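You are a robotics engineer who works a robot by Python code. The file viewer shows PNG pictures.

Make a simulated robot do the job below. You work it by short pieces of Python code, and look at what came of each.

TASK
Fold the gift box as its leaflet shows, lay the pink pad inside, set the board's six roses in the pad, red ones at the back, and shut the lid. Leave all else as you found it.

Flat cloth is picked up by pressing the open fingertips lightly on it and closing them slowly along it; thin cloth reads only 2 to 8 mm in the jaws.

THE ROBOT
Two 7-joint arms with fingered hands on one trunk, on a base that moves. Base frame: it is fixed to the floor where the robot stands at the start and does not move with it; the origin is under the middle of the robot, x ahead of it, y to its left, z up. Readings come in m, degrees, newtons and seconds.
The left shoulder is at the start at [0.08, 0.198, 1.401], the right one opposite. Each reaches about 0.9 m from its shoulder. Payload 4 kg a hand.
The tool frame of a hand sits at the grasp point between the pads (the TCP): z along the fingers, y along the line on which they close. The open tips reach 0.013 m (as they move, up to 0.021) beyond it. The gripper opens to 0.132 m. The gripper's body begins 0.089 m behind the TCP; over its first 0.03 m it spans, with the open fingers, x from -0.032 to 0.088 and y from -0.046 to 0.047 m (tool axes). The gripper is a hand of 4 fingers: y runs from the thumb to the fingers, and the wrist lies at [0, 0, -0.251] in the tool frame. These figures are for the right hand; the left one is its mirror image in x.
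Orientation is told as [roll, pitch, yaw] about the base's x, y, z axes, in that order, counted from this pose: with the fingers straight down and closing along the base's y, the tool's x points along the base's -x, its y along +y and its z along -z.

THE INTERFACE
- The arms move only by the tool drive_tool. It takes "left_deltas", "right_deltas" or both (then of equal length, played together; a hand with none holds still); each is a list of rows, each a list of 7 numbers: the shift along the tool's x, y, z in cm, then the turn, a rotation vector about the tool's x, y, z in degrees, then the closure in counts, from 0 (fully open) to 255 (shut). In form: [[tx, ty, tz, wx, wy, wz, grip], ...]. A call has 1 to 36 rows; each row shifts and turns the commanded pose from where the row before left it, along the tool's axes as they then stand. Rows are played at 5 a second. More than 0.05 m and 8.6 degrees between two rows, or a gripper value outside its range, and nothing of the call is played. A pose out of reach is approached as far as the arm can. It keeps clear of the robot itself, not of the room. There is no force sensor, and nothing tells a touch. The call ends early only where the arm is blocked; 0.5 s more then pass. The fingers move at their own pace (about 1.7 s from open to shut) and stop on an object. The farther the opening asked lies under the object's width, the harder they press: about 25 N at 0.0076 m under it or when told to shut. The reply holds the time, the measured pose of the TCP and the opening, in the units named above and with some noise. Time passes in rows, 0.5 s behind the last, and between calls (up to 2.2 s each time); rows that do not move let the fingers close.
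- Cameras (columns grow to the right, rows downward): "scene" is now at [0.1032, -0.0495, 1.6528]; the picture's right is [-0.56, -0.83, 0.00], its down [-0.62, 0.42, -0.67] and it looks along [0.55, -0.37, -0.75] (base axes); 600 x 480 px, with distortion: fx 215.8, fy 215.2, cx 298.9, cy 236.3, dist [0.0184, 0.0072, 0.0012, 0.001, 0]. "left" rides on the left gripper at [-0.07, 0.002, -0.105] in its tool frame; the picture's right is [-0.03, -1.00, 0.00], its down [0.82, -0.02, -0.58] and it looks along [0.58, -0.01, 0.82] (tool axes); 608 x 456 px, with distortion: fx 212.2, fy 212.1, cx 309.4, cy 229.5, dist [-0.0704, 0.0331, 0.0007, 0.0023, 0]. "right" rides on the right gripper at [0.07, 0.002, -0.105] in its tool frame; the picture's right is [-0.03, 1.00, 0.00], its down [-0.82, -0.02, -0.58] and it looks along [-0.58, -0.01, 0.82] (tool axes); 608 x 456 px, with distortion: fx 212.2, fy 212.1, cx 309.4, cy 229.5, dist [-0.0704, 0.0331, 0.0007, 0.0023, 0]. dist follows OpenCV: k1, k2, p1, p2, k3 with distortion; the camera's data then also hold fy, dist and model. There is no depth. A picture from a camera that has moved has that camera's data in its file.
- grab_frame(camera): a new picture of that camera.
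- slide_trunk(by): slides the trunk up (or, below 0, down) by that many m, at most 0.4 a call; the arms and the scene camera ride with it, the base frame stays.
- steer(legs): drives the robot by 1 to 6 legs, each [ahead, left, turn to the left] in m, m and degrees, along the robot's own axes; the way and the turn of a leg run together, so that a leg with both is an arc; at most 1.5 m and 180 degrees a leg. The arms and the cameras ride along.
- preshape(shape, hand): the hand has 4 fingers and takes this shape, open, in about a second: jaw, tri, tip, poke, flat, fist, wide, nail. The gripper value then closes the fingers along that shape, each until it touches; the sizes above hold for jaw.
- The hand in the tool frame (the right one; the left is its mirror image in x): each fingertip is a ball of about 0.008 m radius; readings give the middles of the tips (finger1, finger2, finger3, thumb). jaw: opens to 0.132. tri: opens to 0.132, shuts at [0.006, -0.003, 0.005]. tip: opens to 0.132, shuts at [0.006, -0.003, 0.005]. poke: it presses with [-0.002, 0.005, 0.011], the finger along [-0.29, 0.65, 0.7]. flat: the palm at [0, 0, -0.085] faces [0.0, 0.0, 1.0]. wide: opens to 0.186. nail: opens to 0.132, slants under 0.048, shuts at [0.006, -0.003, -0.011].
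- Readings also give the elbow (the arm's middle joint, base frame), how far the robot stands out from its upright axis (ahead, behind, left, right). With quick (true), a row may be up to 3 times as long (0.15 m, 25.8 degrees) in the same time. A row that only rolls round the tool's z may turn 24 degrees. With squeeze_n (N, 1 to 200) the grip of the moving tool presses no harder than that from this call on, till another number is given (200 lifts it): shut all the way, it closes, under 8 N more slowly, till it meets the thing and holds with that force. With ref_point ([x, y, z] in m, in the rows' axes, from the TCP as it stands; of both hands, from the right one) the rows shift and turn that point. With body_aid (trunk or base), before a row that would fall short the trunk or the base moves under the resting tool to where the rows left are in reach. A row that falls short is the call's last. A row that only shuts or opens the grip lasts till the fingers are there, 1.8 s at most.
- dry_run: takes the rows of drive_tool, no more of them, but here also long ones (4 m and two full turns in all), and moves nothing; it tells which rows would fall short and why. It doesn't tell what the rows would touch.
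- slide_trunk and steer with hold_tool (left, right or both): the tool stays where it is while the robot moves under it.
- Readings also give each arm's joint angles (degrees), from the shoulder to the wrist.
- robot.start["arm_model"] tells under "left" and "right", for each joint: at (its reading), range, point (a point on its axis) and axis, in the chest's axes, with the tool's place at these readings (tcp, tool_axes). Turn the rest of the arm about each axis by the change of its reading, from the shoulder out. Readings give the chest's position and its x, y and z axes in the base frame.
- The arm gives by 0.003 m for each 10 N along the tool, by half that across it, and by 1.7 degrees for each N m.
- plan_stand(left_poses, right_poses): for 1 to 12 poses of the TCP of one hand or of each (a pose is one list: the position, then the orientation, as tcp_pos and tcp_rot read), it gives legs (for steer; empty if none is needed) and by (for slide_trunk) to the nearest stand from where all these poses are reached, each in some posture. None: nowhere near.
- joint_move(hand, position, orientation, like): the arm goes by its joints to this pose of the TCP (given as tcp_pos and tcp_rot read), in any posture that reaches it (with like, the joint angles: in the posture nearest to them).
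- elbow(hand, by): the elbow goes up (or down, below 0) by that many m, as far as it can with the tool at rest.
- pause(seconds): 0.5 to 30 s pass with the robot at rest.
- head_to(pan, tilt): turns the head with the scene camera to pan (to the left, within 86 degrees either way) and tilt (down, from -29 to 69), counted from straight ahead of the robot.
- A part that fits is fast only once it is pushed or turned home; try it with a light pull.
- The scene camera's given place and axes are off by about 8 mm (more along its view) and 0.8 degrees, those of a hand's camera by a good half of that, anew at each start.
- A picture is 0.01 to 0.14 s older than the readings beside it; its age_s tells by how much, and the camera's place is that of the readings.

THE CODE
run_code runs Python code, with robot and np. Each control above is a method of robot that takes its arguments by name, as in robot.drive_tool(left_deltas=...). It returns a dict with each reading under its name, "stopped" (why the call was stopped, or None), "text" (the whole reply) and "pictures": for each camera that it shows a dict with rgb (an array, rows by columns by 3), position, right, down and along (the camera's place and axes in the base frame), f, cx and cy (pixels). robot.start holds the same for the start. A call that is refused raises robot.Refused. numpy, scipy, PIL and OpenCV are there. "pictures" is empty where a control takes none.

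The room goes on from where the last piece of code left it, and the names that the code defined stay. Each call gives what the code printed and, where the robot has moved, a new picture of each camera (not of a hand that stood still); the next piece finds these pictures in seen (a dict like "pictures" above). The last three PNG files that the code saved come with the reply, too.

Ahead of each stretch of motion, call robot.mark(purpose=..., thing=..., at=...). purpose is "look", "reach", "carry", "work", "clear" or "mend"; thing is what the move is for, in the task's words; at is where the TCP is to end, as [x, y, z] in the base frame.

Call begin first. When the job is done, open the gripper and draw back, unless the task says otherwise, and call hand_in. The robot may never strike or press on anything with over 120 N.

Request:
begin()

```text
The code runs in /workdir/runs/start0.
time: 0.0
left_tcp_pos: [0.4565, -0.0635, 0.9881]
left_tcp_rot: [0.0, 0.0, 0.0]
left_opening: 0.132
left_shape: jaw
left_fingertips: [[-0.0181, 0.074, 0.005], [0.018, 0.0743, 0.0048], [0.0179, -0.0744, 0.005], [-0.0177, -0.0739, 0.0047]]
left_joint angles: [-34.9, 4.4, 43.8, 66.0, 117.0, 151.4, -118.1]
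left_elbow: [0.2123, 0.1051, 1.1489]
right_tcp_pos: [0.2596, -0.3782, 0.979]
right_tcp_rot: [0.0, 0.0, 0.1]
right_opening: 0.1318
right_shape: jaw
right_fingertips: [[0.0178, 0.0742, 0.0053], [-0.0178, 0.0744, 0.0051], [-0.0177, -0.074, 0.0052], [0.0185, -0.074, 0.0049]]
right_joint angles: [45.3, -41.1, 55.8, 103.1, 106.7, 162.9, -28.6]
right_elbow: [0.0576, -0.1733, 1.1219]
trunk travel left (down, up): [-0.811, 0.029]
robot x, y, heading: [0.0003, 0.0025, 0.3]
stands out: [0.55, 0.275, 0.291, 0.462]
chest position: [0.0023, -0.0012, 1.4004]
chest axes: [[1.0, 0.0, -0.0013], [0.0, 1.0, 0.0009], [0.0013, -0.0009, 1.0]]
head pan, tilt: [-34.1, 48.2]
at 0 s; pictures: scene, right, left
```

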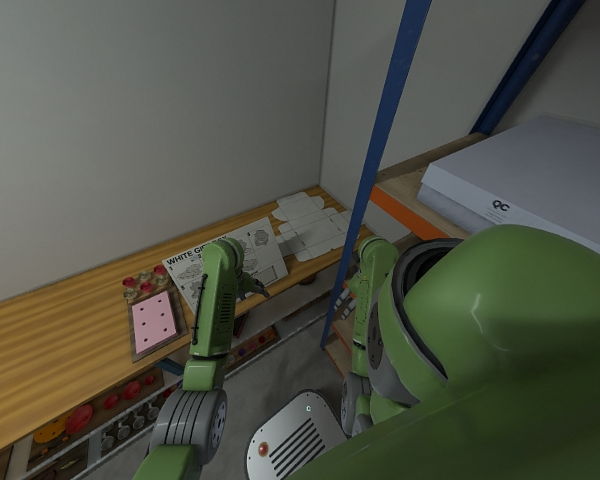

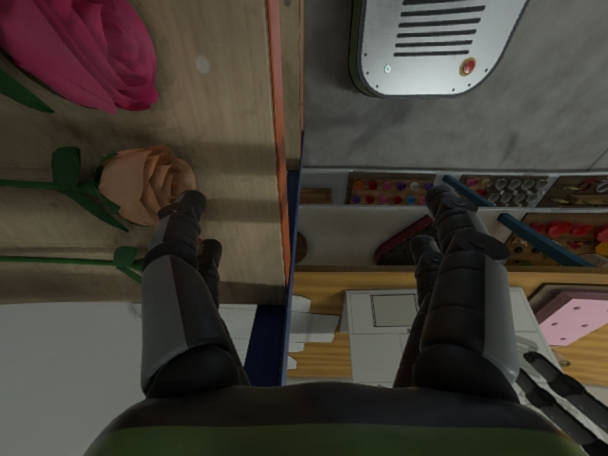

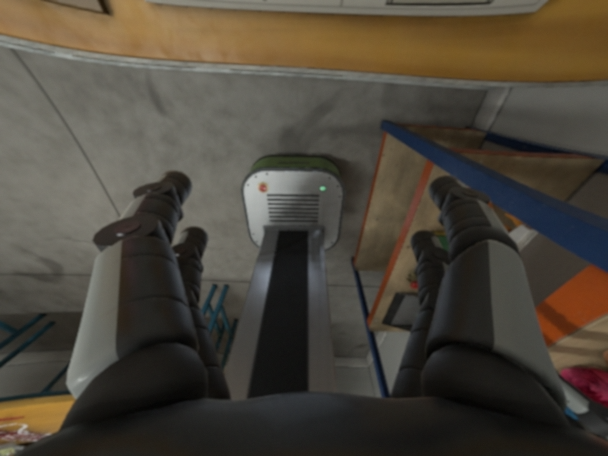

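```python
import json, os
print(os.getcwd(), os.listdir('.'))
s=robot.start
print(s.keys())
for k,v in s.items():
    if k not in ('pictures','text'):
        print(k, v)
for c,p in s['pictures'].items():
    print(c,{k:(v if k!='rgb' else v.shape) for k,v in p.items()})
from PIL import Image
im=Image.fromarray(s['pictures']['scene']['rgb'])
im.crop((100,170,380,380)).resize((1120,840),Image.LANCZOS).save('a.png')
print([m for m in dir(robot) if not m.startswith('_')])
```

```text
/workdir/runs/start0 ['now.json', '.link', '.new', '.mark', '.shown', 'printed.txt', 'pics']
dict_keys(['stopped', 'text', 'time', 'left_tcp_pos', 'left_tcp_rot', 'left_opening', 'left_shape', 'left_fingertips', 'left_joint angles', 'left_elbow', 'right_tcp_pos', 'right_tcp_rot', 'right_opening', 'right_shape', 'right_fingertips', 'right_joint angles', 'right_elbow', 'trunk travel left (down, up)', 'robot x, y, heading', 'stands out', 'chest position', 'chest axes', 'head pan, tilt', 'pictures', 'arm_model'])
stopped None
time 0.0
left_tcp_pos [0.4565, -0.0635, 0.9881]
left_tcp_rot [0.0, 0.0, 0.0]
left_opening 0.132
left_shape jaw
left_fingertips [[-0.0181, 0.074, 0.005], [0.018, 0.0743, 0.0048], [0.0179, -0.0744, 0.005], [-0.0177, -0.0739, 0.0047]]
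left_joint angles [-34.9, 4.4, 43.8, 66.0, 117.0, 151.4, -118.1]
left_elbow [0.2123, 0.1051, 1.1489]
right_tcp_pos [0.2596, -0.3782, 0.979]
right_tcp_rot [0.0, 0.0, 0.1]
right_opening 0.1318
right_shape jaw
right_fingertips [[0.0178, 0.0742, 0.0053], [-0.0178, 0.0744, 0.0051], [-0.0177, -0.074, 0.0052], [0.0185, -0.074, 0.0049]]
right_joint angles [45.3, -41.1, 55.8, 103.1, 106.7, 162.9, -28.6]
right_elbow [0.0576, -0.1733, 1.1219]
trunk travel left (down, up) [-0.811, 0.029]
robot x, y, heading [0.0003, 0.0025, 0.3]
stands out [0.55, 0.275, 0.291, 0.462]
chest position [0.0023, -0.0012, 1.4004]
chest axes [[1.0, 0.0, -0.0013], [0.0, 1.0, 0.0009], [0.0013, -0.0009, 1.0]]
head pan, tilt [-34.1, 48.2]
arm_model {'left': {'at': [-34.86, 4.36, 43.76, 65.98, 117.02, 151.36, -118.1], 'range': [[-107.0, 107.0], [-66.0, 124.0], [-26.0, 95.0], [2.0, 147.0], [-164.0, 164.0], [-164.0, 164.0], [-172.0, 172.0]], 'point': [[0.078, 0.1989, 0.1001], [0.0781, 0.1988, 0.0001], [0.0888, 0.1914, -0.1674], [0.2113, 0.1061, -0.2524], [0.2965, 0.0467, -0.2453], [0.4518, -0.0614, -0.1602], [0.4519, -0.0615, -0.2302]], 'axis': [[-0.0013, 0.0009, 1.0], [-0.5716, -0.8205, 0.0], [-0.5716, -0.8205, 0.0], [-0.5716, -0.8205, 0.0], [-0.7484, 0.5214, -0.4099], [-0.4089, 0.7643, 0.4986], [-0.0018, 0.0011, 1.0]], 'slides': [False, False, False, False, False, False, False], 'tcp': [0.4522, -0.0617, -0.4116], 'tool_axes': [[-1.0, -0.0001, -0.0018], [-0.0001, 1.0, -0.0011], [0.0018, -0.0011, -1.0]]}, 'right': {'at': [45.35, -41.09, 55.81, 103.14, 106.74, 162.93, -28.61], 'range': [[-107.0, 107.0], [-66.0, 124.0], [-26.0, 95.0], [2.0, 147.0], [-164.0, 164.0], [-164.0, 164.0], [-172.0, 172.0]], 'point': [[0.078, -0.1961, 0.1005], [0.0781, -0.1962, 0.0004], [0.0007, -0.1178, -0.1263], [0.0554, -0.1731, -0.2795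], [0.1279, -0.2465, -0.2655], [0.2567, -0.3769, -0.1683], [0.2568, -0.377, -0.2383]], 'axis': [[0.0013, -0.0009, -1.0], [-0.7114, -0.7028, -0.0003], [-0.7114, -0.7028, -0.0003], [-0.7114, -0.7028, -0.0003], [0.6207, -0.6285, 0.4687], [0.7612, -0.4155, -0.498], [0.0023, -0.0011, -1.0]], 'slides': [False, False, False, False, False, False, False], 'tcp': [0.2573, -0.3772, -0.4196], 'tool_axes': [[-1.0, 0.0003, -0.0023], [0.0003, 1.0, -0.0011], [0.0023, -0.0011, -1.0]]}}
scene {'position': array([ 0.1032, -0.0495,  1.6528]), 'right': array([-0.5601, -0.8284,  0.    ]), 'down': array([-0.6181,  0.4179, -0.6658]), 'along': array([ 0.5516, -0.3729, -0.7461]), 'f': 215.8, 'cx': 298.9, 'cy': 236.3, 'fy': 215.2, 'dist': array([0.0184, 0.0072, 0.0012, 0.001 , 0.    ]), 'model': 'radial', 'age_s': 0.042, 'rgb': (480, 600, 3)}
right {'position': array([ 0.191 , -0.3761,  1.0841]), 'right': array([0.0246, 0.9997, 0.0014]), 'down': array([ 0.8155, -0.0209,  0.5784]), 'along': array([ 0.5783, -0.0131, -0.8158]), 'f': 212.2, 'cx': 309.4, 'cy': 229.5, 'fy': 212.1, 'dist': array([-0.0704,  0.0331,  0.0007,  0.0023,  0.    ]), 'model': 'radial', 'age_s': 0.039, 'rgb': (456, 608, 3)}
left {'position': array([ 0.5244, -0.063 ,  1.0926]), 'right': array([ 0.0263, -0.9997, -0.0017]), 'down': array([-0.8159, -0.0224,  0.5779]), 'along': array([-0.5777, -0.0137, -0.8161]), 'f': 212.2, 'cx': 309.4, 'cy': 229.5, 'fy': 212.1, 'dist': array([-0.0704,  0.0331,  0.0007,  0.0023,  0.    ]), 'model': 'radial', 'age_s': 0.038, 'rgb': (456, 608, 3)}
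['Refused', 'start']
at 0 s; pictures: a.png
```

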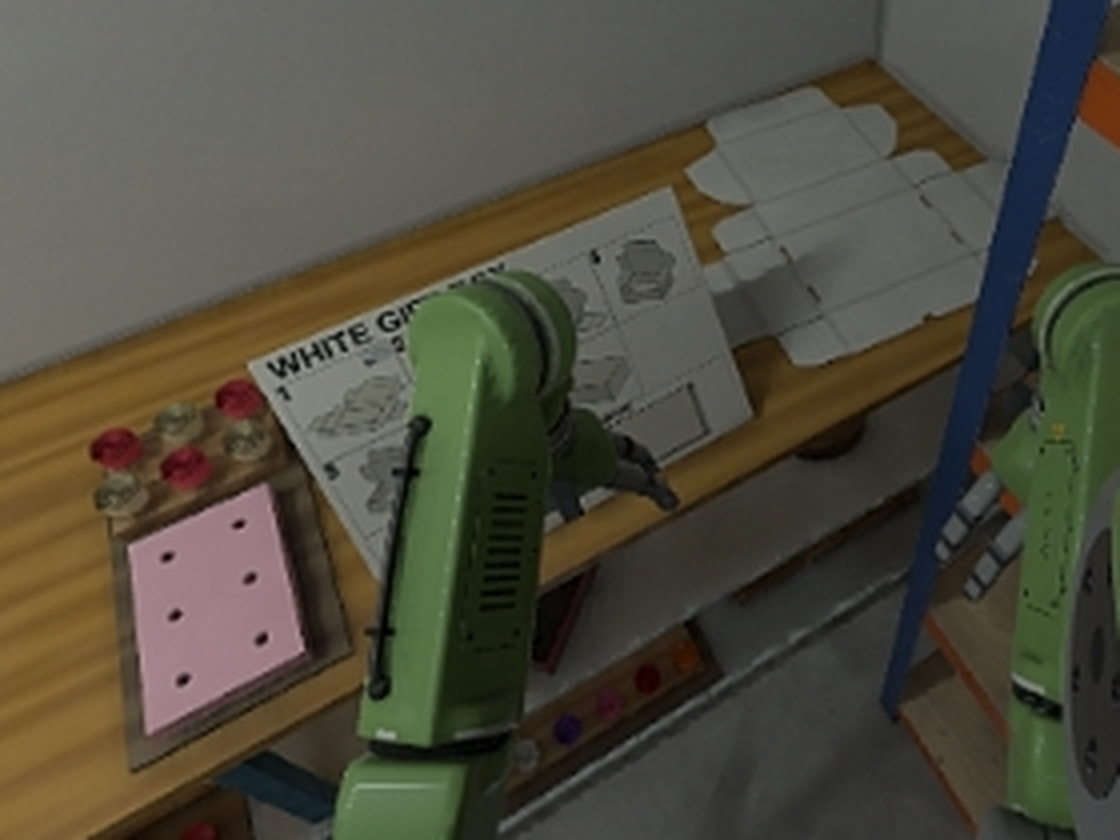

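```python
import cv2
from scipy.spatial.transform import Rotation as Rot
np.set_printoptions(precision=4,suppress=True,linewidth=150)
def Kd(p):
    return np.array([[p['f'],0,p['cx']],[0,p.get('fy',p['f']),p['cy']],[0,0,1.]]), np.array(p.get('dist',np.zeros(5)),float)
def camR(p):
    M=np.array([p['right'],p['down'],p['along']],float).T
    u,_,vt=np.linalg.svd(M); return u@vt
def ray(p,uv):
    K,d=Kd(p)
    n=cv2.undistortPointsIter(np.array(uv,float).reshape(-1,1,2),K,d,None,None,(3,100,1e-10)).reshape(-1,2)
    r=np.c_[n,np.ones(len(n))]@camR(p).T
    return r/np.linalg.norm(r,axis=1)[:,None]
def onz(p,uv,z):
    r=ray(p,uv); o=np.array(p['position'])
    return o+r*((z-o[2])/r[:,2])[:,None]
def proj(p,X):
    K,d=Kd(p); Xc=(np.array(X,float).reshape(-1,3)-p['position'])@camR(p)
    return cv2.projectPoints(Xc,np.zeros(3),np.zeros(3),K,d)[0].reshape(-1,2)
def tri(obs):
    A=np.zeros((3,3));b=np.zeros(3)
    for p,uv in obs:
        r=ray(p,uv)[0];M=np.eye(3)-np.outer(r,r);A+=M;b+=M@p['position']
    X=np.linalg.solve(A,b)
    return X,[np.round(proj(p,X)[0]-uv,1) for p,uv in obs]
def crop(p,box,sc,name,gain=1.0,grid=0):
    rgb=p['rgb'] if isinstance(p,dict) else p
    x0,y0,x1,y1=box
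    a=np.clip(rgb[y0:y1,x0:x1].astype(float)*gain,0,255).astype(np.uint8)
    a=cv2.resize(a,None,fx=sc,fy=sc,interpolation=cv2.INTER_CUBIC)
    if grid:
        for x in range((x0//grid+1)*grid,x1,grid):
            X=int((x-x0+.5)*sc); cv2.line(a,(X,0),(X,8),(255,255,0),1); cv2.putText(a,str(x),(X-12,20),0,0.4,(255,255,0),1)
        for y in range((y0//grid+1)*grid,y1,grid):
            Y=int((y-y0+.5)*sc); cv2.line(a,(0,Y),(8,Y),(255,255,0),1); cv2.putText(a,str(y),(10,Y+4),0,0.4,(255,255,0),1)
    Image.fromarray(a).save(name)
P0=s['pictures']
crop(P0['right'],(280,250,608,456),4,'a.png',1.3,20)
crop(P0['left'],(0,0,608,160),2,'b.png',1.3,20)
crop(P0['scene'],(240,170,380,310),8,'c.png',1.5,10)
print(tri([(P0['scene'],(288,273.5)),(P0['right'],(345,290))]))
print(tri([(P0['scene'],(288,273.5)),(P0['left'],(535,10))]))
print(os.listdir('pics'))
```

```text
(array([ 0.5798, -0.3085,  0.7788]), [array([-0.3,  0.9]), array([-1.3,  1.5])])
(array([ 0.5973, -0.3194,  0.7484]), [array([-0. ,  0.6]), array([ 4.7, -3.8])])
['001_scene.png', '001_right.png', '000_scene.png', '000_left.json', '001_right.json', '000_left.png', '000_scene.json', '000_right.png', '001_left.png', '001_left.json', '001_scene.json', '000_right.json']
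at 0 s; pictures: a.png, b.png, c.png
```

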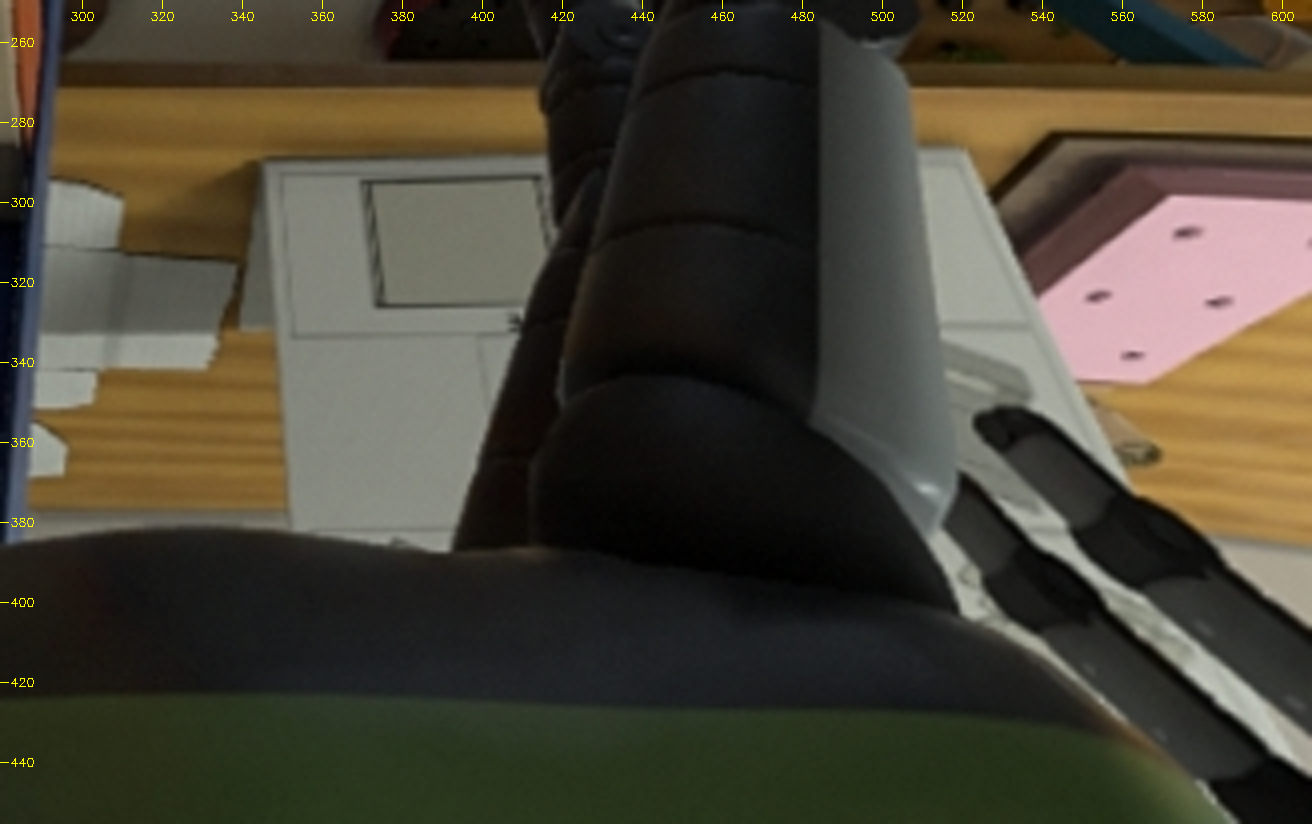

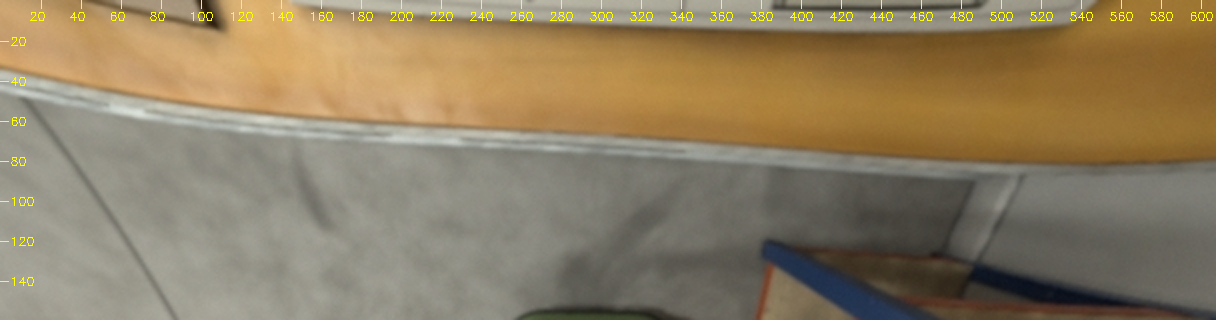

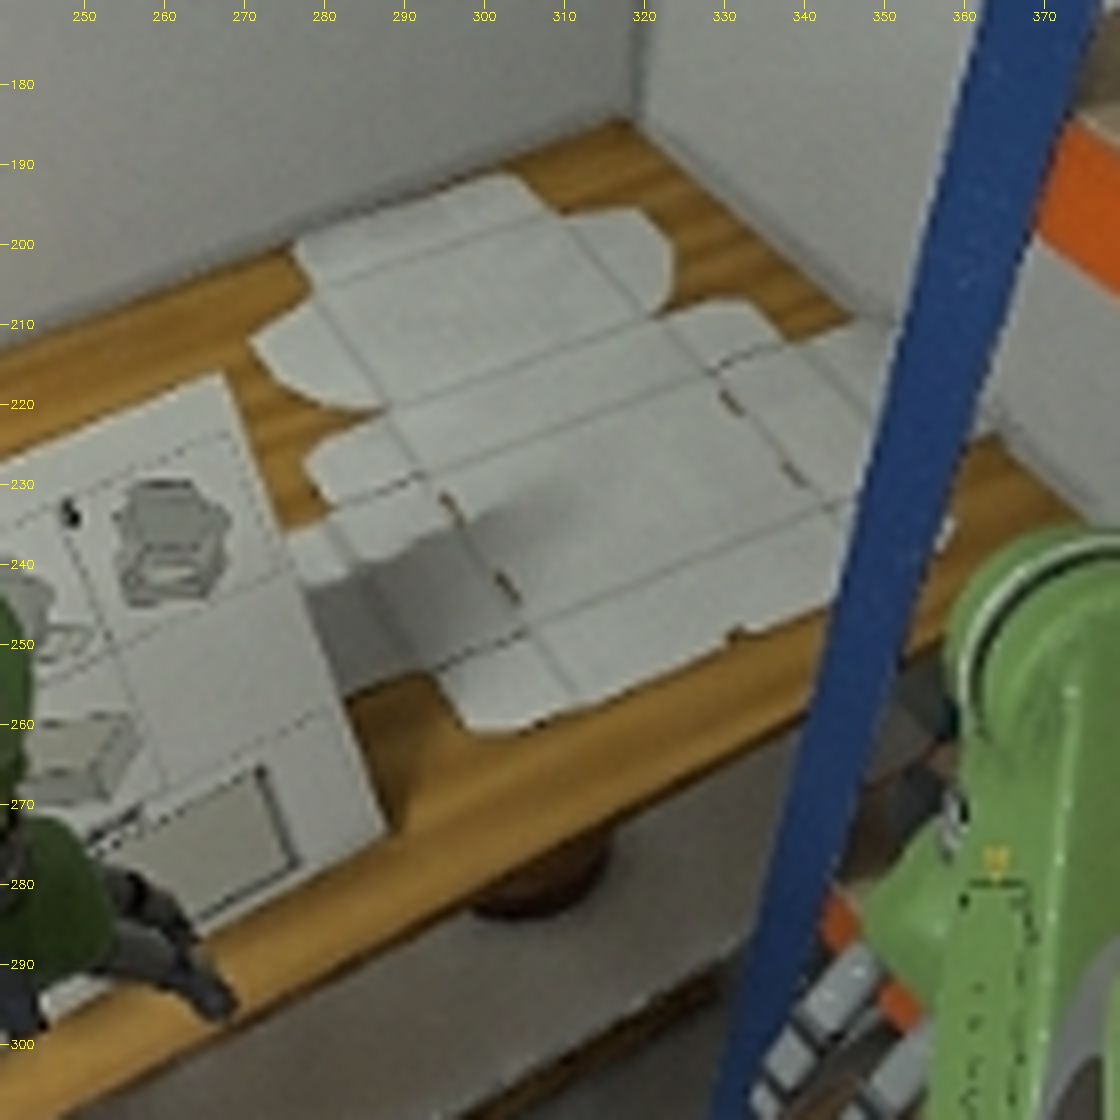

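```python
S=P0['scene']
pts={'base BL':(292.5,229),'base FL':(305,248.7),'base BR':(328,216),'base FR':(342.5,233.5),'lid hinge L':(287.5,220.7),'lid hinge R':(322.5,209),'lid front L':(279,206),'lid front R':(309.5,196.5),'tuck L':(276.5,200),'tuck R':(303,191),'front L':(311.5,257.5),'notch':(331.5,248.5),'corner':(318,184.5),'tbl R':(378,235),'tbl front':(250,306),'tbl front2':(340,259),'leaf br':(288,273.5),'wall':(240,210.5),'padFL':(136.5,353),'padFR':(176,333),'padBR':(166.5,291),'padBL':(132,306.5)}
for z in (0.76,):
  for k,v in pts.items(): print(k,onz(S,v,z)[0])
R=P0['right']
print('pad holes')
for a,b in [((165.3,329.7),(576.5,307.5)),((162.5,314.5),(554,323.5)),((143.7,323.7),(584.3,325)),((142,309),(562.5,338.5))]:
    print(tri([(S,a),(R,b)]))
print('blank')
for a,b in [((294,253.3),(310,312.5)),((297.5,260),(310,299)),((277.5,228),(303,350)),((271,212.5),(296,362))]:
    print(tri([(S,a),(R,b)]))
print('post foot',onz(S,(322,349),0), onz(P0['left'],(383,123),0))
print('post', ray(S,(371,195)), ray(S,(405,0)), ray(S,(432,0)))
crop(P0['scene'],(300,100,600,480),3,'a.png',1.5,20)
crop(P0['left'],(300,80,608,456),3,'b.png',1.5,20)
crop(P0['right'],(0,0,360,456),2,'c.png',1.5,20)
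```

```text
base BL [ 0.8302 -0.4968  0.76  ]
base FL [ 0.6724 -0.4732  0.76  ]
base BR [ 0.8014 -0.7341  0.76  ]
base FR [ 0.6439 -0.71    0.76  ]
lid hinge L [ 0.9041 -0.5094  0.76  ]
lid hinge R [ 0.8707 -0.7464  0.76  ]
lid front L [ 1.0479 -0.5358  0.76  ]
lid front R [ 1.0181 -0.7529  0.76  ]
tuck L [ 1.109 -0.553  0.76 ]
tuck R [ 1.0919 -0.7516  0.76  ]
front L [ 0.6071 -0.4676  0.76  ]
notch [ 0.5954 -0.5897  0.76  ]
corner [ 1.0948 -0.8825  0.76  ]
tbl R [ 0.5254 -0.8653  0.76  ]
tbl front [ 0.548  -0.0968  0.76  ]
tbl front2 [ 0.5189 -0.5816  0.76  ]
leaf br [ 0.5938 -0.318   0.76  ]
wall [ 1.1463 -0.3135  0.76  ]
padFL [0.6207 0.3247 0.76  ]
padFR [0.6115 0.19   0.76  ]
padBR [0.8235 0.1815 0.76  ]
padBL [0.8295 0.3159 0.76  ]
pad holes
(array([0.6192, 0.2085, 0.805 ]), [array([-0.1,  0.5]), array([-0.6,  0.7])])
(array([0.6859, 0.2052, 0.8058]), [array([-0.1,  0.6]), array([-0.6,  0.7])])
(array([0.689 , 0.2708, 0.8051]), [array([-0.1,  0.6]), array([-0.6,  0.7])])
(array([0.7551, 0.267 , 0.8062]), [array([-0.1,  0.7]), array([-0.6,  0.8])])
blank
(array([ 0.659 , -0.3915,  0.7842]), [array([-0.7,  1.3]), array([-2.3,  2. ])])
(array([ 0.6239, -0.3898,  0.7698]), [array([-0.6,  1.2]), array([-2. ,  1.8])])
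(array([ 0.8661, -0.4168,  0.778 ]), [array([-0.5,  0.7]), array([-1.4,  1. ])])
(array([ 1.0217, -0.4549,  0.7531]), [array([-1.1,  1.4]), array([-2.6,  2. ])])
post foot [[ 0.3621 -0.4181  0.    ]] [[ 0.3776 -0.412   0.    ]]
post [[ 0.4513 -0.6803 -0.5775]] [[ 0.6148 -0.7882 -0.0259]] [[ 0.5563 -0.8305 -0.0272]]
at 0 s; pictures: a.png, b.png, c.png
```

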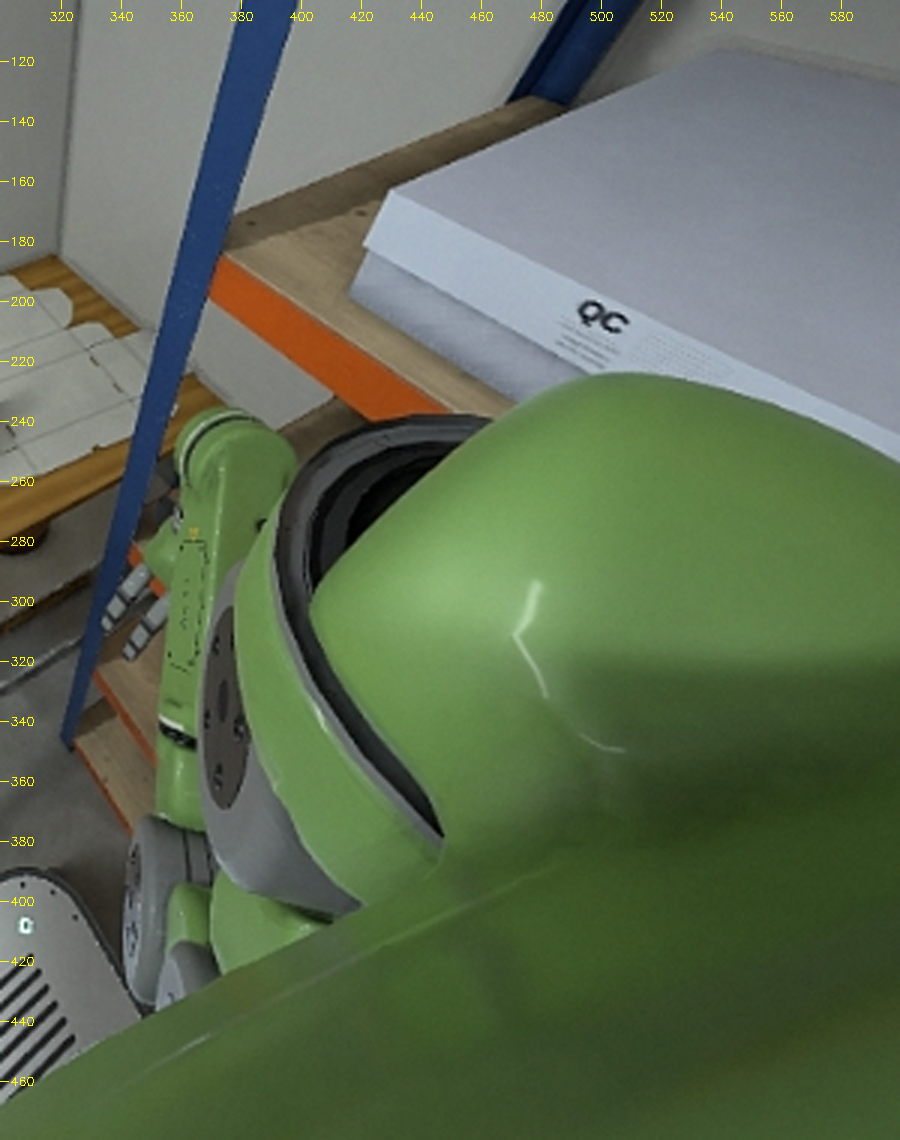

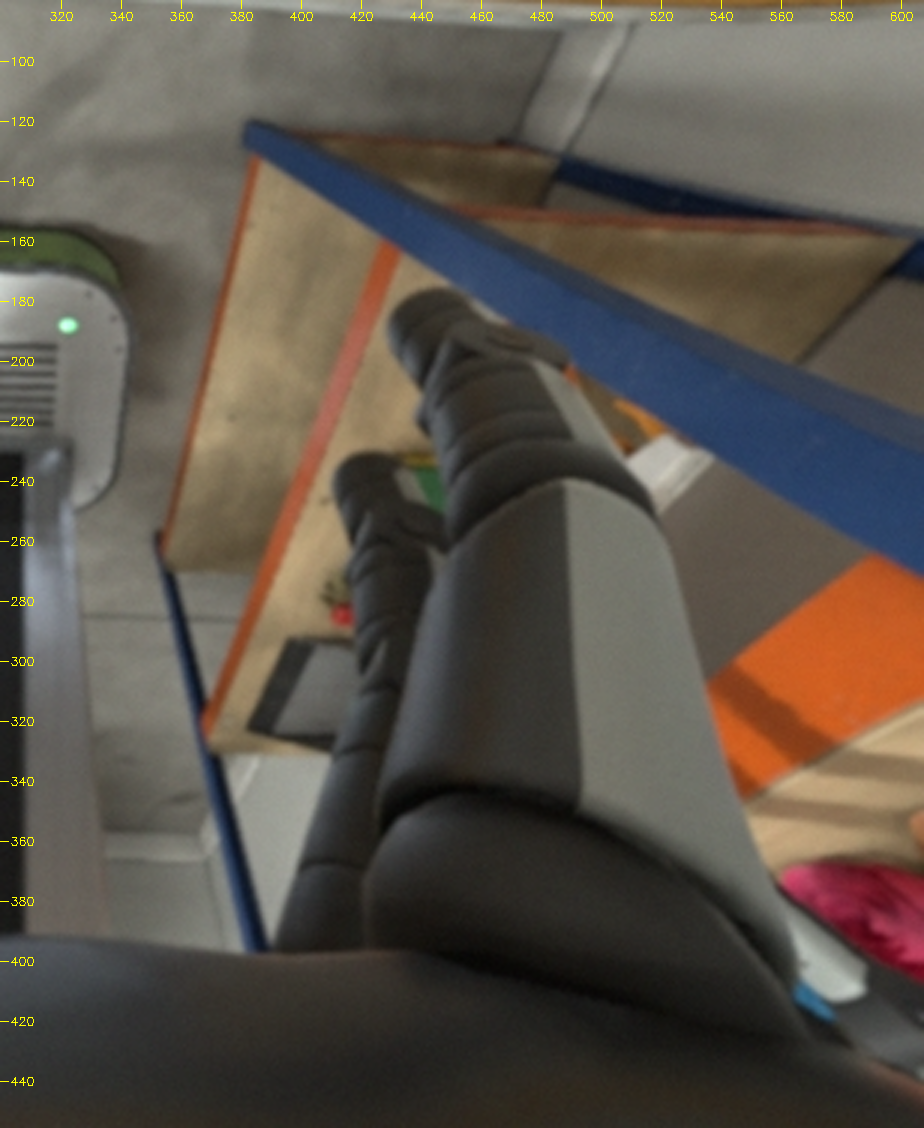

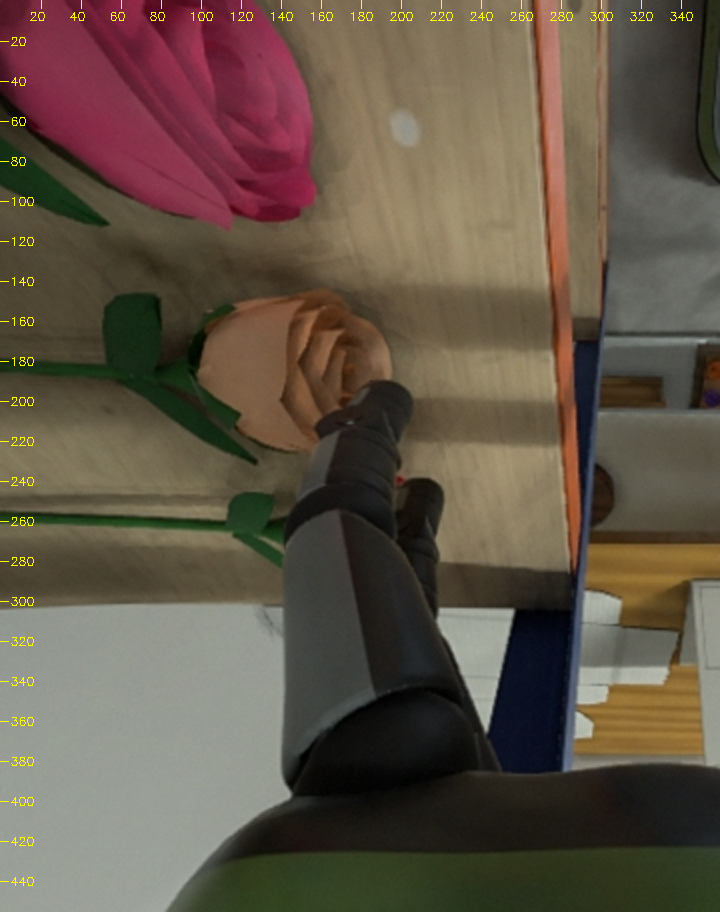

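```python
R0=np.diag([-1.,1,-1])
def rpy2R(r): return Rot.from_euler('xyz',r,degrees=True).as_matrix()@R0
def R2rpy(R): return Rot.from_matrix(R@R0).as_euler('xyz',degrees=True)
def unit(v): v=np.array(v,float); return v/np.linalg.norm(v)
def Rzy(z,y):
    z=unit(z); y=np.array(y,float); y=unit(y-z*(y@z)); return np.c_[np.cross(y,z),y,z]
def rv(axis,deg): return Rot.from_rotvec(unit(axis)*np.radians(deg)).as_matrix()
ST=dict(s); 
CMD={h:[np.array(s[h+'_tcp_pos']),rpy2R(s[h+'_tcp_rot']),0.] for h in('left','right')}
def upd(r):
    global ST
    ST.update({k:v for k,v in r.items() if k!='pictures'}); return r
def meas(h): return np.array(ST[h+'_tcp_pos']),rpy2R(ST[h+'_tcp_rot'])
def sync(h=None):
    for k in ([h] if h else ['left','right']): CMD[k][0],CMD[k][1]=meas(k)
AM=s['arm_model']
def fk(h,q):
    m=AM[h]; T=np.eye(4); pts=[]
    for i in range(7):
        a=unit(m['axis'][i]); p=np.array(m['point'][i]); pts.append((T@np.r_[p,1])[:3])
        Ri=rv(a,q[i]-m['at'][i]); Ti=np.eye(4); Ti[:3,:3]=Ri; Ti[:3,3]=p-Ri@p; T=T@Ti
    return (T@np.r_[m['tcp'],1])[:3], T[:3,:3]@np.array(m['tool_axes']).T, np.array(pts)
for h in AM:
    p,R_,pts=fk(h,s[h+'_joint angles']); print(h,p,np.linalg.norm(np.diff(pts,axis=0),axis=1), np.linalg.norm(p-R_[:,2]*.251-pts[3]))
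r1=ray(R,(345,290))[0]; r2=ray(R,(352,382))[0]; n=np.cross(r1,r2)
rs=ray(S,(267,216))[0]; t=(n@(R['position']-S['position']))/(n@rs); TR=S['position']+t*rs; print('TR',TR)
for z in (0.88,0.9,0.92,0.95): print(z,onz(S,[(267,216),(162,260.5)],z))
print(onz(R,[(345,290),(521,287)],0.765))
```

```text
left [ 0.4524 -0.0623 -0.4109] [0.1    0.168  0.1718 0.1041 0.2075 0.07  ] 0.30709409835813195
right [ 0.2571 -0.3771 -0.4199] [0.1001 0.1679 0.1718 0.1041 0.2075 0.07  ] 0.3072032744234396
TR [ 0.7192 -0.3073  1.0452]
0.88 [[ 0.8867 -0.3773  0.88  ]
 [ 0.8907  0.1346  0.88  ]]
0.9 [[ 0.8664 -0.3689  0.9   ]
 [ 0.8704  0.1298  0.9   ]]
0.92 [[ 0.8461 -0.3604  0.92  ]
 [ 0.85    0.1251  0.92  ]]
0.95 [[ 0.8157 -0.3476  0.95  ]
 [ 0.8194  0.1179  0.95  ]]
[[ 0.5921 -0.3027  0.765 ]
 [ 0.5974  0.1168  0.765 ]]
at 0 s; pictures: none, as the robot has not moved
```

```python
from scipy.spatial.transform import Slerp
from scipy.ndimage import gaussian_filter1d
def dense(h,wps,step=3.5,rstep=7.0,start=None):
    # wps: list of (pos,R,grip); returns arrays along a "row time" parameter
    p,R_,g=start or CMD[h]; Ps=[np.array(p,float)];Rs=[R_];Gs=[g];T=[0.]
    for w in wps:
        q=Ps[-1] if w[0] is None else np.array(w[0],float); Q=Rs[-1] if w[1] is None else w[1]; gg=Gs[-1] if len(w)<3 or w[2] is None else w[2]
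        st=w[3] if len(w)>3 else step
        d=max(np.linalg.norm(q-Ps[-1])*100/st,np.degrees(Rot.from_matrix(Rs[-1].T@Q).magnitude())/rstep,abs(gg-Gs[-1])/40,1e-3)
        Ps.append(q);Rs.append(Q);Gs.append(gg);T.append(T[-1]+d)
    return np.array(T),np.array(Ps),Rot.from_matrix(np.array(Rs)),np.array(Gs,float)
def sample(D,n,ease=True):
    T,Ps,Rs,Gs=D; u=np.arange(1,n+1)/n
    if ease and n>=4:
        w=np.ones(n); w[0]=.55; w[-1]=.45; u=np.cumsum(w)/w.sum()
    t=np.clip(u*T[-1],0,T[-1]); sl=Slerp(T,Rs)
    return [(np.array([np.interp(x,T,Ps[:,i]) for i in range(3)]),sl(x).as_matrix(),float(np.interp(x,T,Gs))) for x in t]
def torows(h,poses,start=None):
    p,R_,g=start or CMD[h]; rows=[]
    for q,Q,gg in poses:
        rows.append([*(R_.T@(q-p)*100),*np.degrees(Rot.from_matrix(R_.T@Q).as_rotvec()),float(np.clip(gg,0,255))]); p,R_=q,Q
    return [[float(x) for x in r] for r in rows]
def show():
    for h in('left','right'):
        p,R_=meas(h); print(h,p,R2rpy(R_).round(1),'open',ST[h+'_opening'],'err mm',((p-CMD[h][0])*1000).round(1),'deg',round(np.degrees(Rot.from_matrix(R_.T@CMD[h][1]).magnitude()),1),'q',ST[h+'_joint angles'])
    print('t',ST['time'],'base',ST['robot x, y, heading'],'chest',ST['chest position'])
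def play(poses,dry=False,quiet=False,**kw):
    n=len(next(iter(poses.values()))); r=None
    if dry:
        r=robot.dry_run(**{h+'_deltas':torows(h,(ps if n<=36 else [ps[int(i)] for i in np.linspace(0,n-1,36)])) for h,ps in poses.items()}); print(r['text']); return r
    for i in range(0,n,36):
        r=upd(robot.drive_tool(**{h+'_deltas':torows(h,ps[i:i+36]) for h,ps in poses.items()},**kw))
        for h,ps in poses.items(): CMD[h]=list(ps[min(i+35,n-1)])
        if r['stopped']:
            print('STOPPED',r['stopped'],r['text'][:600]); 
            for h in poses: sync(h)
            break
    if not quiet: show()
    return r
def plan(L=None,R=None,step=3.5,rstep=7.0,hold=0,ease=True):
    D={h:dense(h,w,step,rstep) for h,w in(('left',L),('right',R)) if w}
    m=max(d[0][-1] for d in D.values()); n=max(1,int(np.ceil(m-1e-6))); 
    if ease and n>=3: n+=1
    out={h:sample(d,n,ease) for h,d in D.items()}
    for h in out: out[h]+= [out[h][-1]]*hold
    return out
def go(L=None,R=None,step=3.5,rstep=7.0,hold=0,dry=False,ease=True,quiet=False,**kw):
    return play(plan(L,R,step,rstep,hold,ease),dry,quiet,**kw)
def snap(c): 
    return robot.grab_frame(camera=c)['pictures'][c]
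Lw=[((0.40,0.28,1.03),rpy2R([0,0,0]),0)]
Rw=[((0.265,-0.29,1.0),rpy2R([0,-5,0]),0),((0.34,-0.19,1.01),rpy2R([0,-22,0]),0),((0.50,-0.095,1.01),rpy2R([0,-45,0]),0)]
go(Lw,Rw,dry=True)
```

```text
right hand would fall short: row 1, 2, 3 (row 1: the arm would meet the robot's body; short by 0.016 m and 1.0 degrees; another posture of the arm reaches the last pose; with body_aid the robot looks for a place from which the rows are in reach)
left fingertips at the last pose, as now bent (base frame): [[0.415, 0.355, 1.026], [0.379, 0.355, 1.026], [0.379, 0.207, 1.026], [0.415, 0.207, 1.026]]
right fingertips at the last pose, as now bent (base frame): [[0.491, -0.021, 0.996], [0.516, -0.021, 1.021], [0.516, -0.169, 1.021], [0.491, -0.169, 0.996]]
at 0 s; pictures: scene
```

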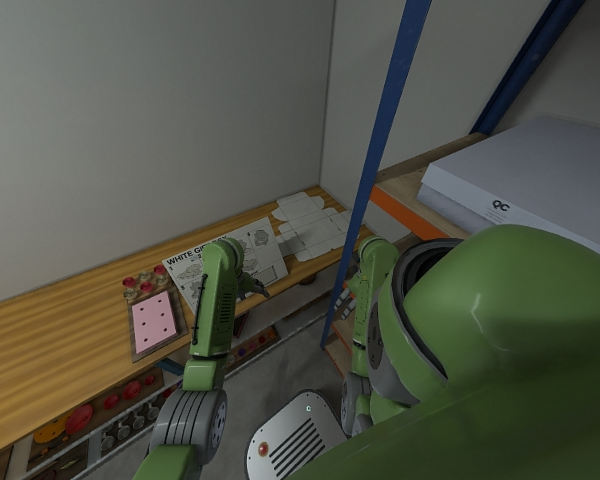

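```python
Rw=[((0.285,-0.325,0.99),rpy2R([0,0,0]),0),((0.35,-0.25,1.0),rpy2R([0,-12,0]),0),((0.50,-0.095,1.01),rpy2R([0,-45,0]),0)]
go(Lw,Rw,dry=True)
```

```text
right hand would fall short: row 1, 2, 3 (row 1: the arm would meet the robot's body; short by 0.017 m and 0.0 degrees; another posture of the arm reaches the last pose; with body_aid the robot looks for a place from which the rows are in reach)
left fingertips at the last pose, as now bent (base frame): [[0.416, 0.355, 1.025], [0.38, 0.355, 1.025], [0.38, 0.207, 1.026], [0.416, 0.207, 1.026]]
right fingertips at the last pose, as now bent (base frame): [[0.491, -0.021, 0.996], [0.516, -0.021, 1.021], [0.516, -0.169, 1.021], [0.491, -0.169, 0.996]]
at 0 s; pictures: scene
```

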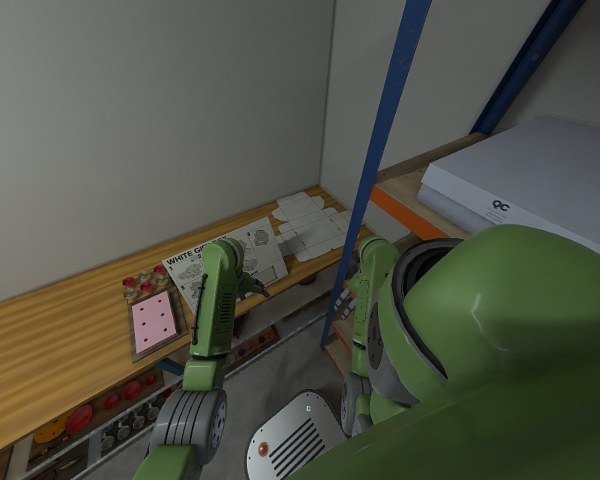

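```python
p0,Rr,_=CMD['right']
for d,rp in [((.02,0,0),(0,0,0)),((0,.02,0),(0,0,0)),((0,0,.02),(0,0,0)),((0,0,-.02),(0,0,0)),((.02,.01,0),(0,0,0)),((.02,.02,0),(0,0,0)),((.02,.02,.02),(0,0,0)),((0,.025,0),(6,0,0)),((0,.025,0),(5,5,0)),((0.01,.03,0),(5,3,0)),((0,0,0),(0,0,0))]:
    r=robot.dry_run(right_deltas=torows('right',[(p0+np.array(d),rpy2R(rp),0)])); print(d,rp,r['text'].split('\n')[0][:170])
print(r.keys())
```

```text
(0.02, 0, 0) (0, 0, 0) every row is in reach
(0, 0.02, 0) (0, 0, 0) right hand would fall short: row 1 (row 1: the arm would meet the robot's body; short by 0.018 m and 0.0 degrees; no clear posture reaches the last pose from here; it doe
(0, 0, 0.02) (0, 0, 0) right hand would fall short: row 1 (row 1: the arm would meet the robot's body; short by 0.018 m and 0.0 degrees; no clear posture reaches the last pose from here; it doe
(0, 0, -0.02) (0, 0, 0) every row is in reach
(0.02, 0.01, 0) (0, 0, 0) every row is in reach
(0.02, 0.02, 0) (0, 0, 0) right hand would fall short: row 1 (row 1: the arm would meet the robot's body; short by 0.025 m and 0.0 degrees; another posture of the arm reaches the last pose; with b
(0.02, 0.02, 0.02) (0, 0, 0) right hand would fall short: row 1 (row 1: the arm would meet the robot's body; short by 0.034 m and 0.0 degrees; no clear posture reaches the last pose from here; it doe
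(0, 0.025, 0) (6, 0, 0) right hand would fall short: row 1 (row 1: the arm would meet the robot's body; short by 0.022 m and 5.0 degrees; no clear posture reaches the last pose from here; it doe
(0, 0.025, 0) (5, 5, 0) right hand would fall short: row 1 (row 1: the arm would meet the robot's body; short by 0.024 m and 7.0 degrees; no clear posture reaches the last pose from here; it doe
(0.01, 0.03, 0) (5, 3, 0) right hand would fall short: row 1 (row 1: the arm would meet the robot's body; short by 0.03 m and 6.0 degrees; no clear posture reaches the last pose from here; it does
(0, 0, 0) (0, 0, 0) every row is in reach
dict_keys(['stopped', 'text', 'every row is in reach', 'right fingertips at the last pose, as now bent (base frame)', 'pictures'])
at 0 s; pictures: scene
```

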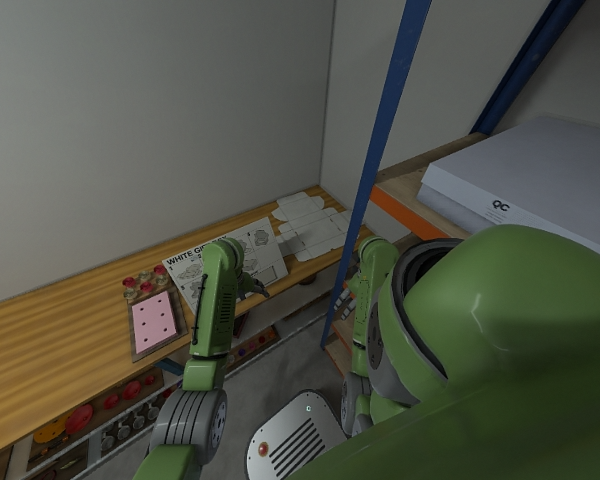

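```python
robot.mark(purpose='look',thing='bench and floor to the left',at=list(map(float,CMD['left'][0])))
r=upd(robot.head_to(pan=35,tilt=48)); show()
```

```text
left [ 0.4567 -0.0638  0.9884] [ 0.1  0.1 -0. ] open 0.132 err mm [ 0.2 -0.3  0.3] deg 0.1 q [-34.9, 4.5, 43.8, 65.8, 116.9, 151.5, -118.2]
right [ 0.2598 -0.3785  0.9792] [0.1 0.1 0.1] open 0.1318 err mm [ 0.2 -0.3  0.2] deg 0.1 q [45.4, -41.1, 56.1, 102.8, 106.6, 163.1, -28.8]
t 1.8 base [0.0003, 0.0025, 0.3] chest [0.0023, -0.0012, 1.4004]
at 2 s; pictures: scene
```

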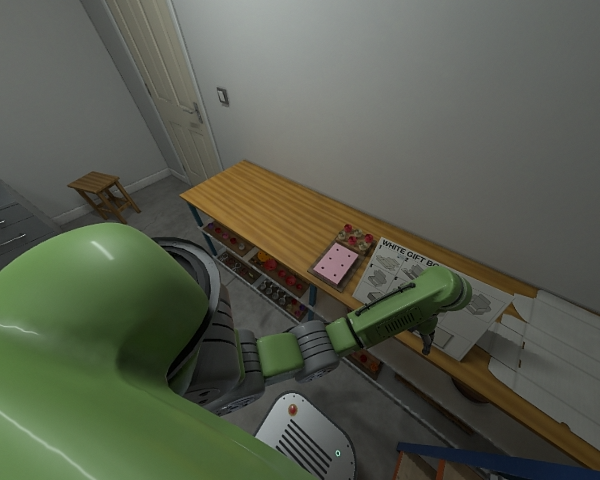

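```python
S1=seen['scene']
print(onz(S1,[(180,195),(245,160),(309,271),(339,291)],0.765))
robot.mark(purpose='look',thing='leaflet',at=[0.50,-0.095,1.01])
r=upd(robot.steer(legs=[[0.0,0.12,0]])); sync(); show(); print(r['stopped'])
Lw=[((0.42,0.36,1.03),rpy2R([0,0,0]),0)]
Rw=[((0.34,-0.235,0.98),rpy2R([0,-5,0]),0),((0.42,-0.17,0.99),rpy2R([0,-22,0]),0),((0.50,-0.095,1.01),rpy2R([0,-45,0]),0)]
go(Lw,Rw,dry=True)
```

```text
[[0.6092 1.3703 0.765 ]
 [1.1923 1.3448 0.765 ]
 [0.5998 0.3372 0.765 ]
 [0.5884 0.169  0.765 ]]
left [0.4542 0.0584 0.9882] [ 0.   0.1 -0.1] open 0.132 err mm [0. 0. 0.] deg 0.0 q [-34.9, 4.4, 43.8, 65.8, 116.9, 151.5, -118.2]
right [ 0.2599 -0.2566  0.9793] [0.  0.1 0. ] open 0.1318 err mm [0. 0. 0.] deg 0.0 q [45.4, -41.1, 56.1, 102.8, 106.6, 163.1, -28.7]
t 3.7 base [-0.0015, 0.1178, -0.3] chest [0.0013, 0.121, 1.4003]
None
every row is in reach
left fingertips at the last pose, as now bent (base frame): [[0.437, 0.432, 1.026], [0.401, 0.432, 1.026], [0.402, 0.284, 1.026], [0.438, 0.284, 1.026]]
right fingertips at the last pose, as now bent (base frame): [[0.49, -0.024, 0.996], [0.515, -0.024, 1.021], [0.515, -0.172, 1.021], [0.49, -0.172, 0.996]]
at 4 s; pictures: scene, right, left
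```

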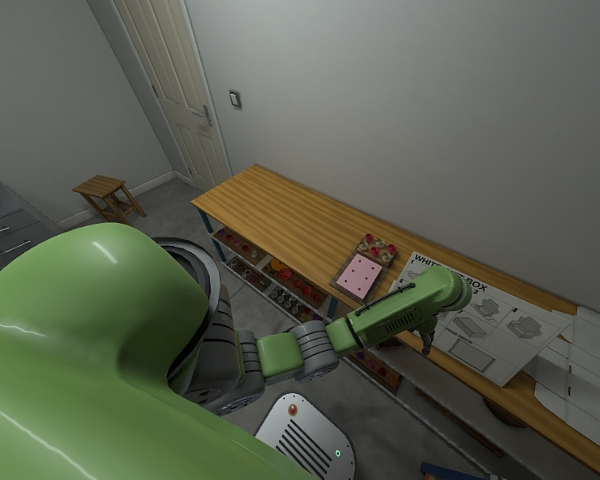

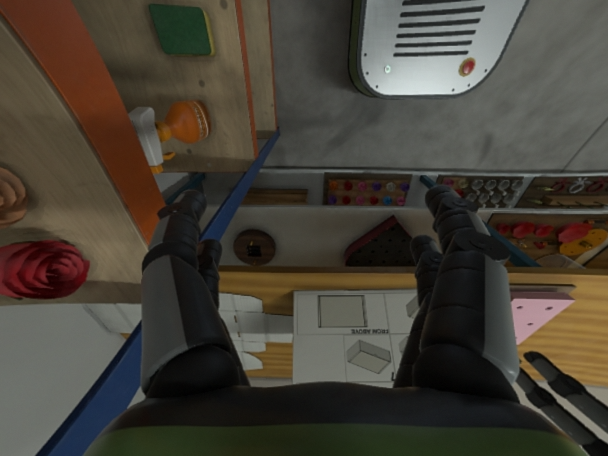

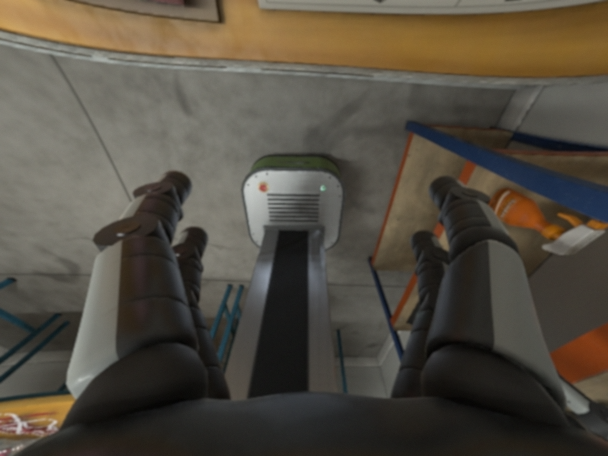

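```python
PB=dict(seen)
Rw=[((0.34,-0.235,0.98),rpy2R([0,-5,0]),0),((0.42,-0.17,0.99),rpy2R([0,-22,0]),0),((0.53,-0.095,1.02),rpy2R([0,-45,0]),0)]
go(Lw,Rw)
PL=snap('right')
crop(PL['rgb'][::-1,::-1],(100,100,500,456),3,'a.png',1.3)
```

```text
left [0.4211 0.3566 1.0296] [ 0.1  0.1 -0.1] open 0.132 err mm [ 1.1 -3.4 -0.4] deg 0.2 q [6.7, -39.0, 89.8, 62.1, 119.3, 148.6, -157.4]
right [ 0.5304 -0.0974  1.0232] [  0.2 -45.2  -0.3] open 0.1318 err mm [ 0.4 -2.4  3.2] deg 0.3 q [4.1, -11.7, 8.5, 124.9, 155.9, 91.3, 59.5]
t 7.0 base [-0.0015, 0.1174, -0.3] chest [0.0024, 0.1212, 1.4048]
at 7 s; pictures: scene, right, left, a.png
```

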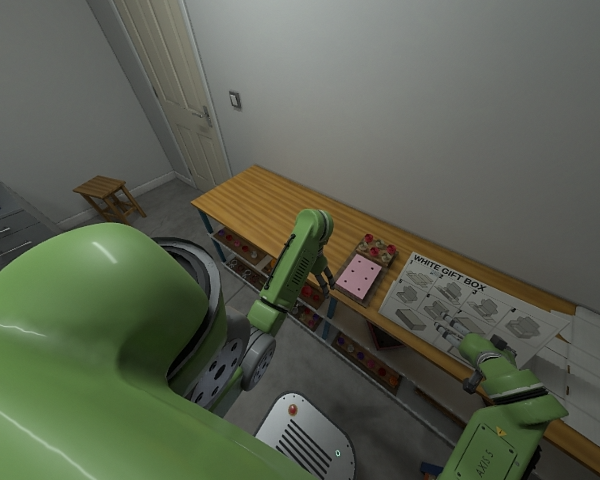

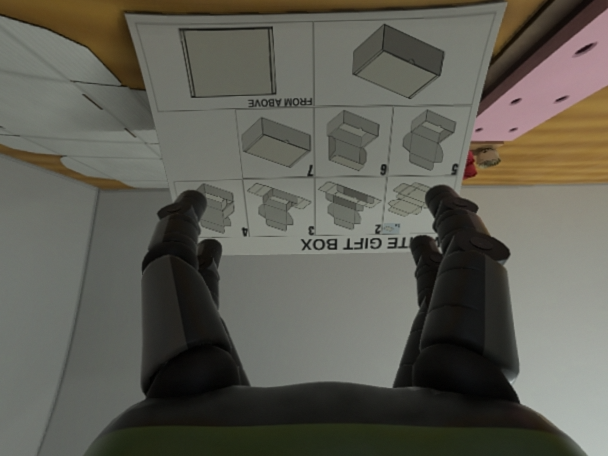

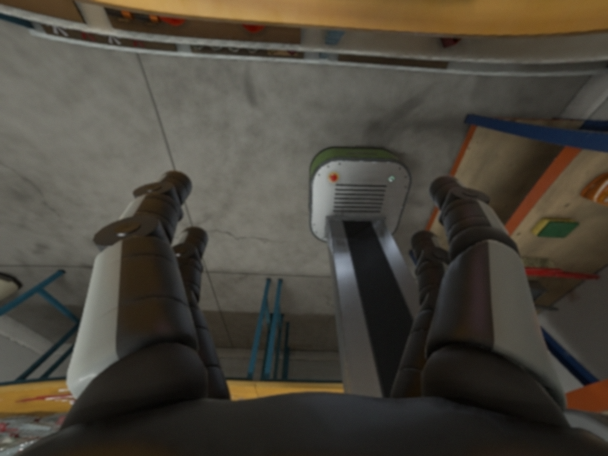

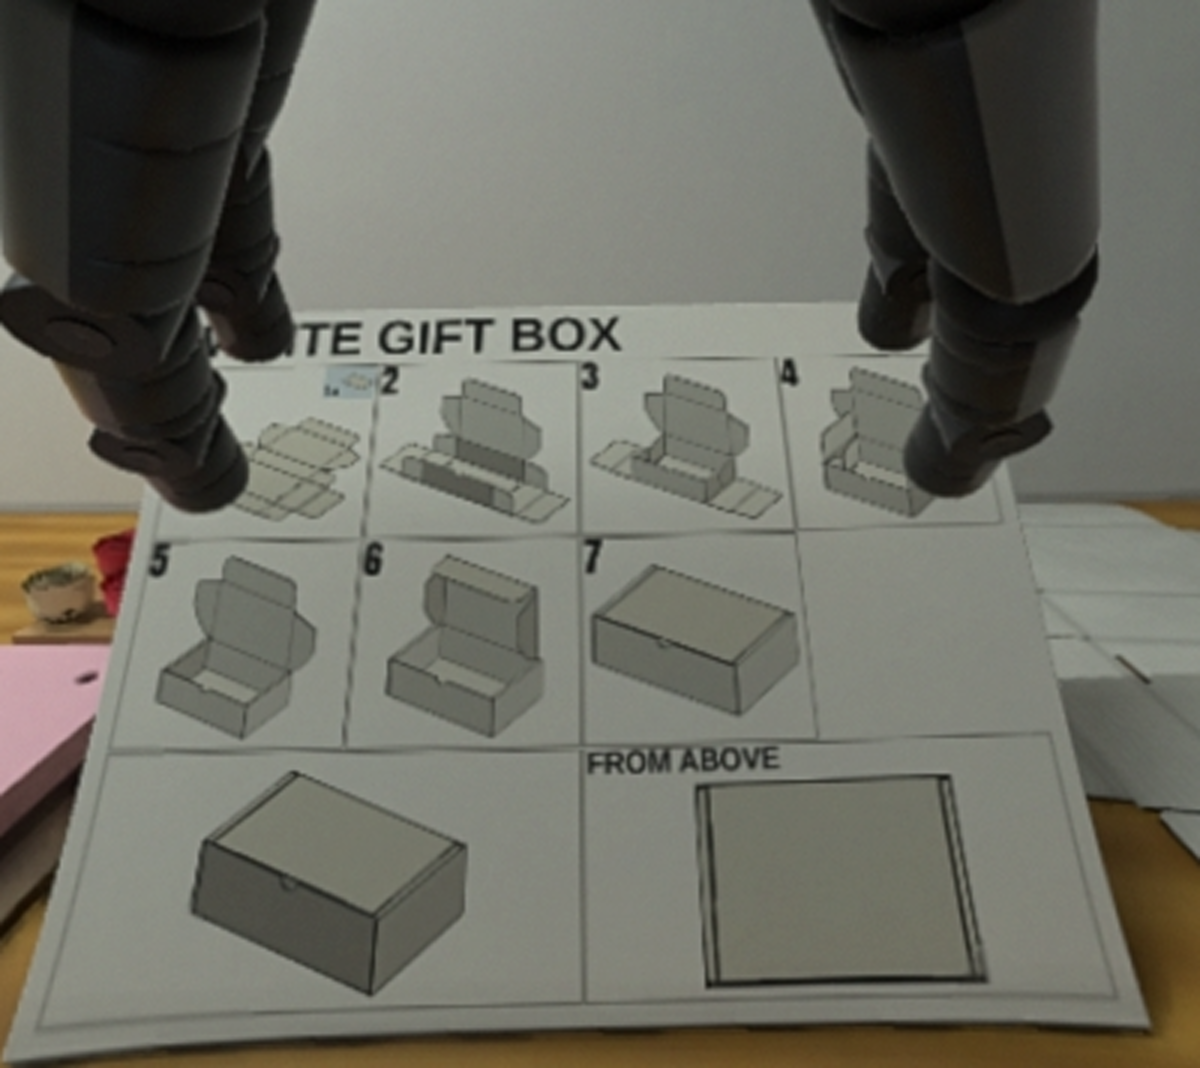

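```python
def avg(c,n=6):
    ps=[snap(c) for _ in range(n)]; p=dict(ps[-1]); p['rgb']=np.mean([q['rgb'] for q in ps],axis=0).round().astype(np.uint8)
    for k in('position','right','down','along'): p[k]=np.mean([q[k] for q in ps],axis=0)
    return p
PL=avg('right'); S2=avg('scene')
im=PL['rgb'][::-1,::-1]
crop(im,(215,215,430,285),6,'a.png',1.6)
crop(im,(140,275,380,352),6,'b.png',1.6)
crop(S2,(390,245,560,360),7,'c.png',1.6)
```

```text
at 7 s; pictures: a.png, b.png, c.png
```

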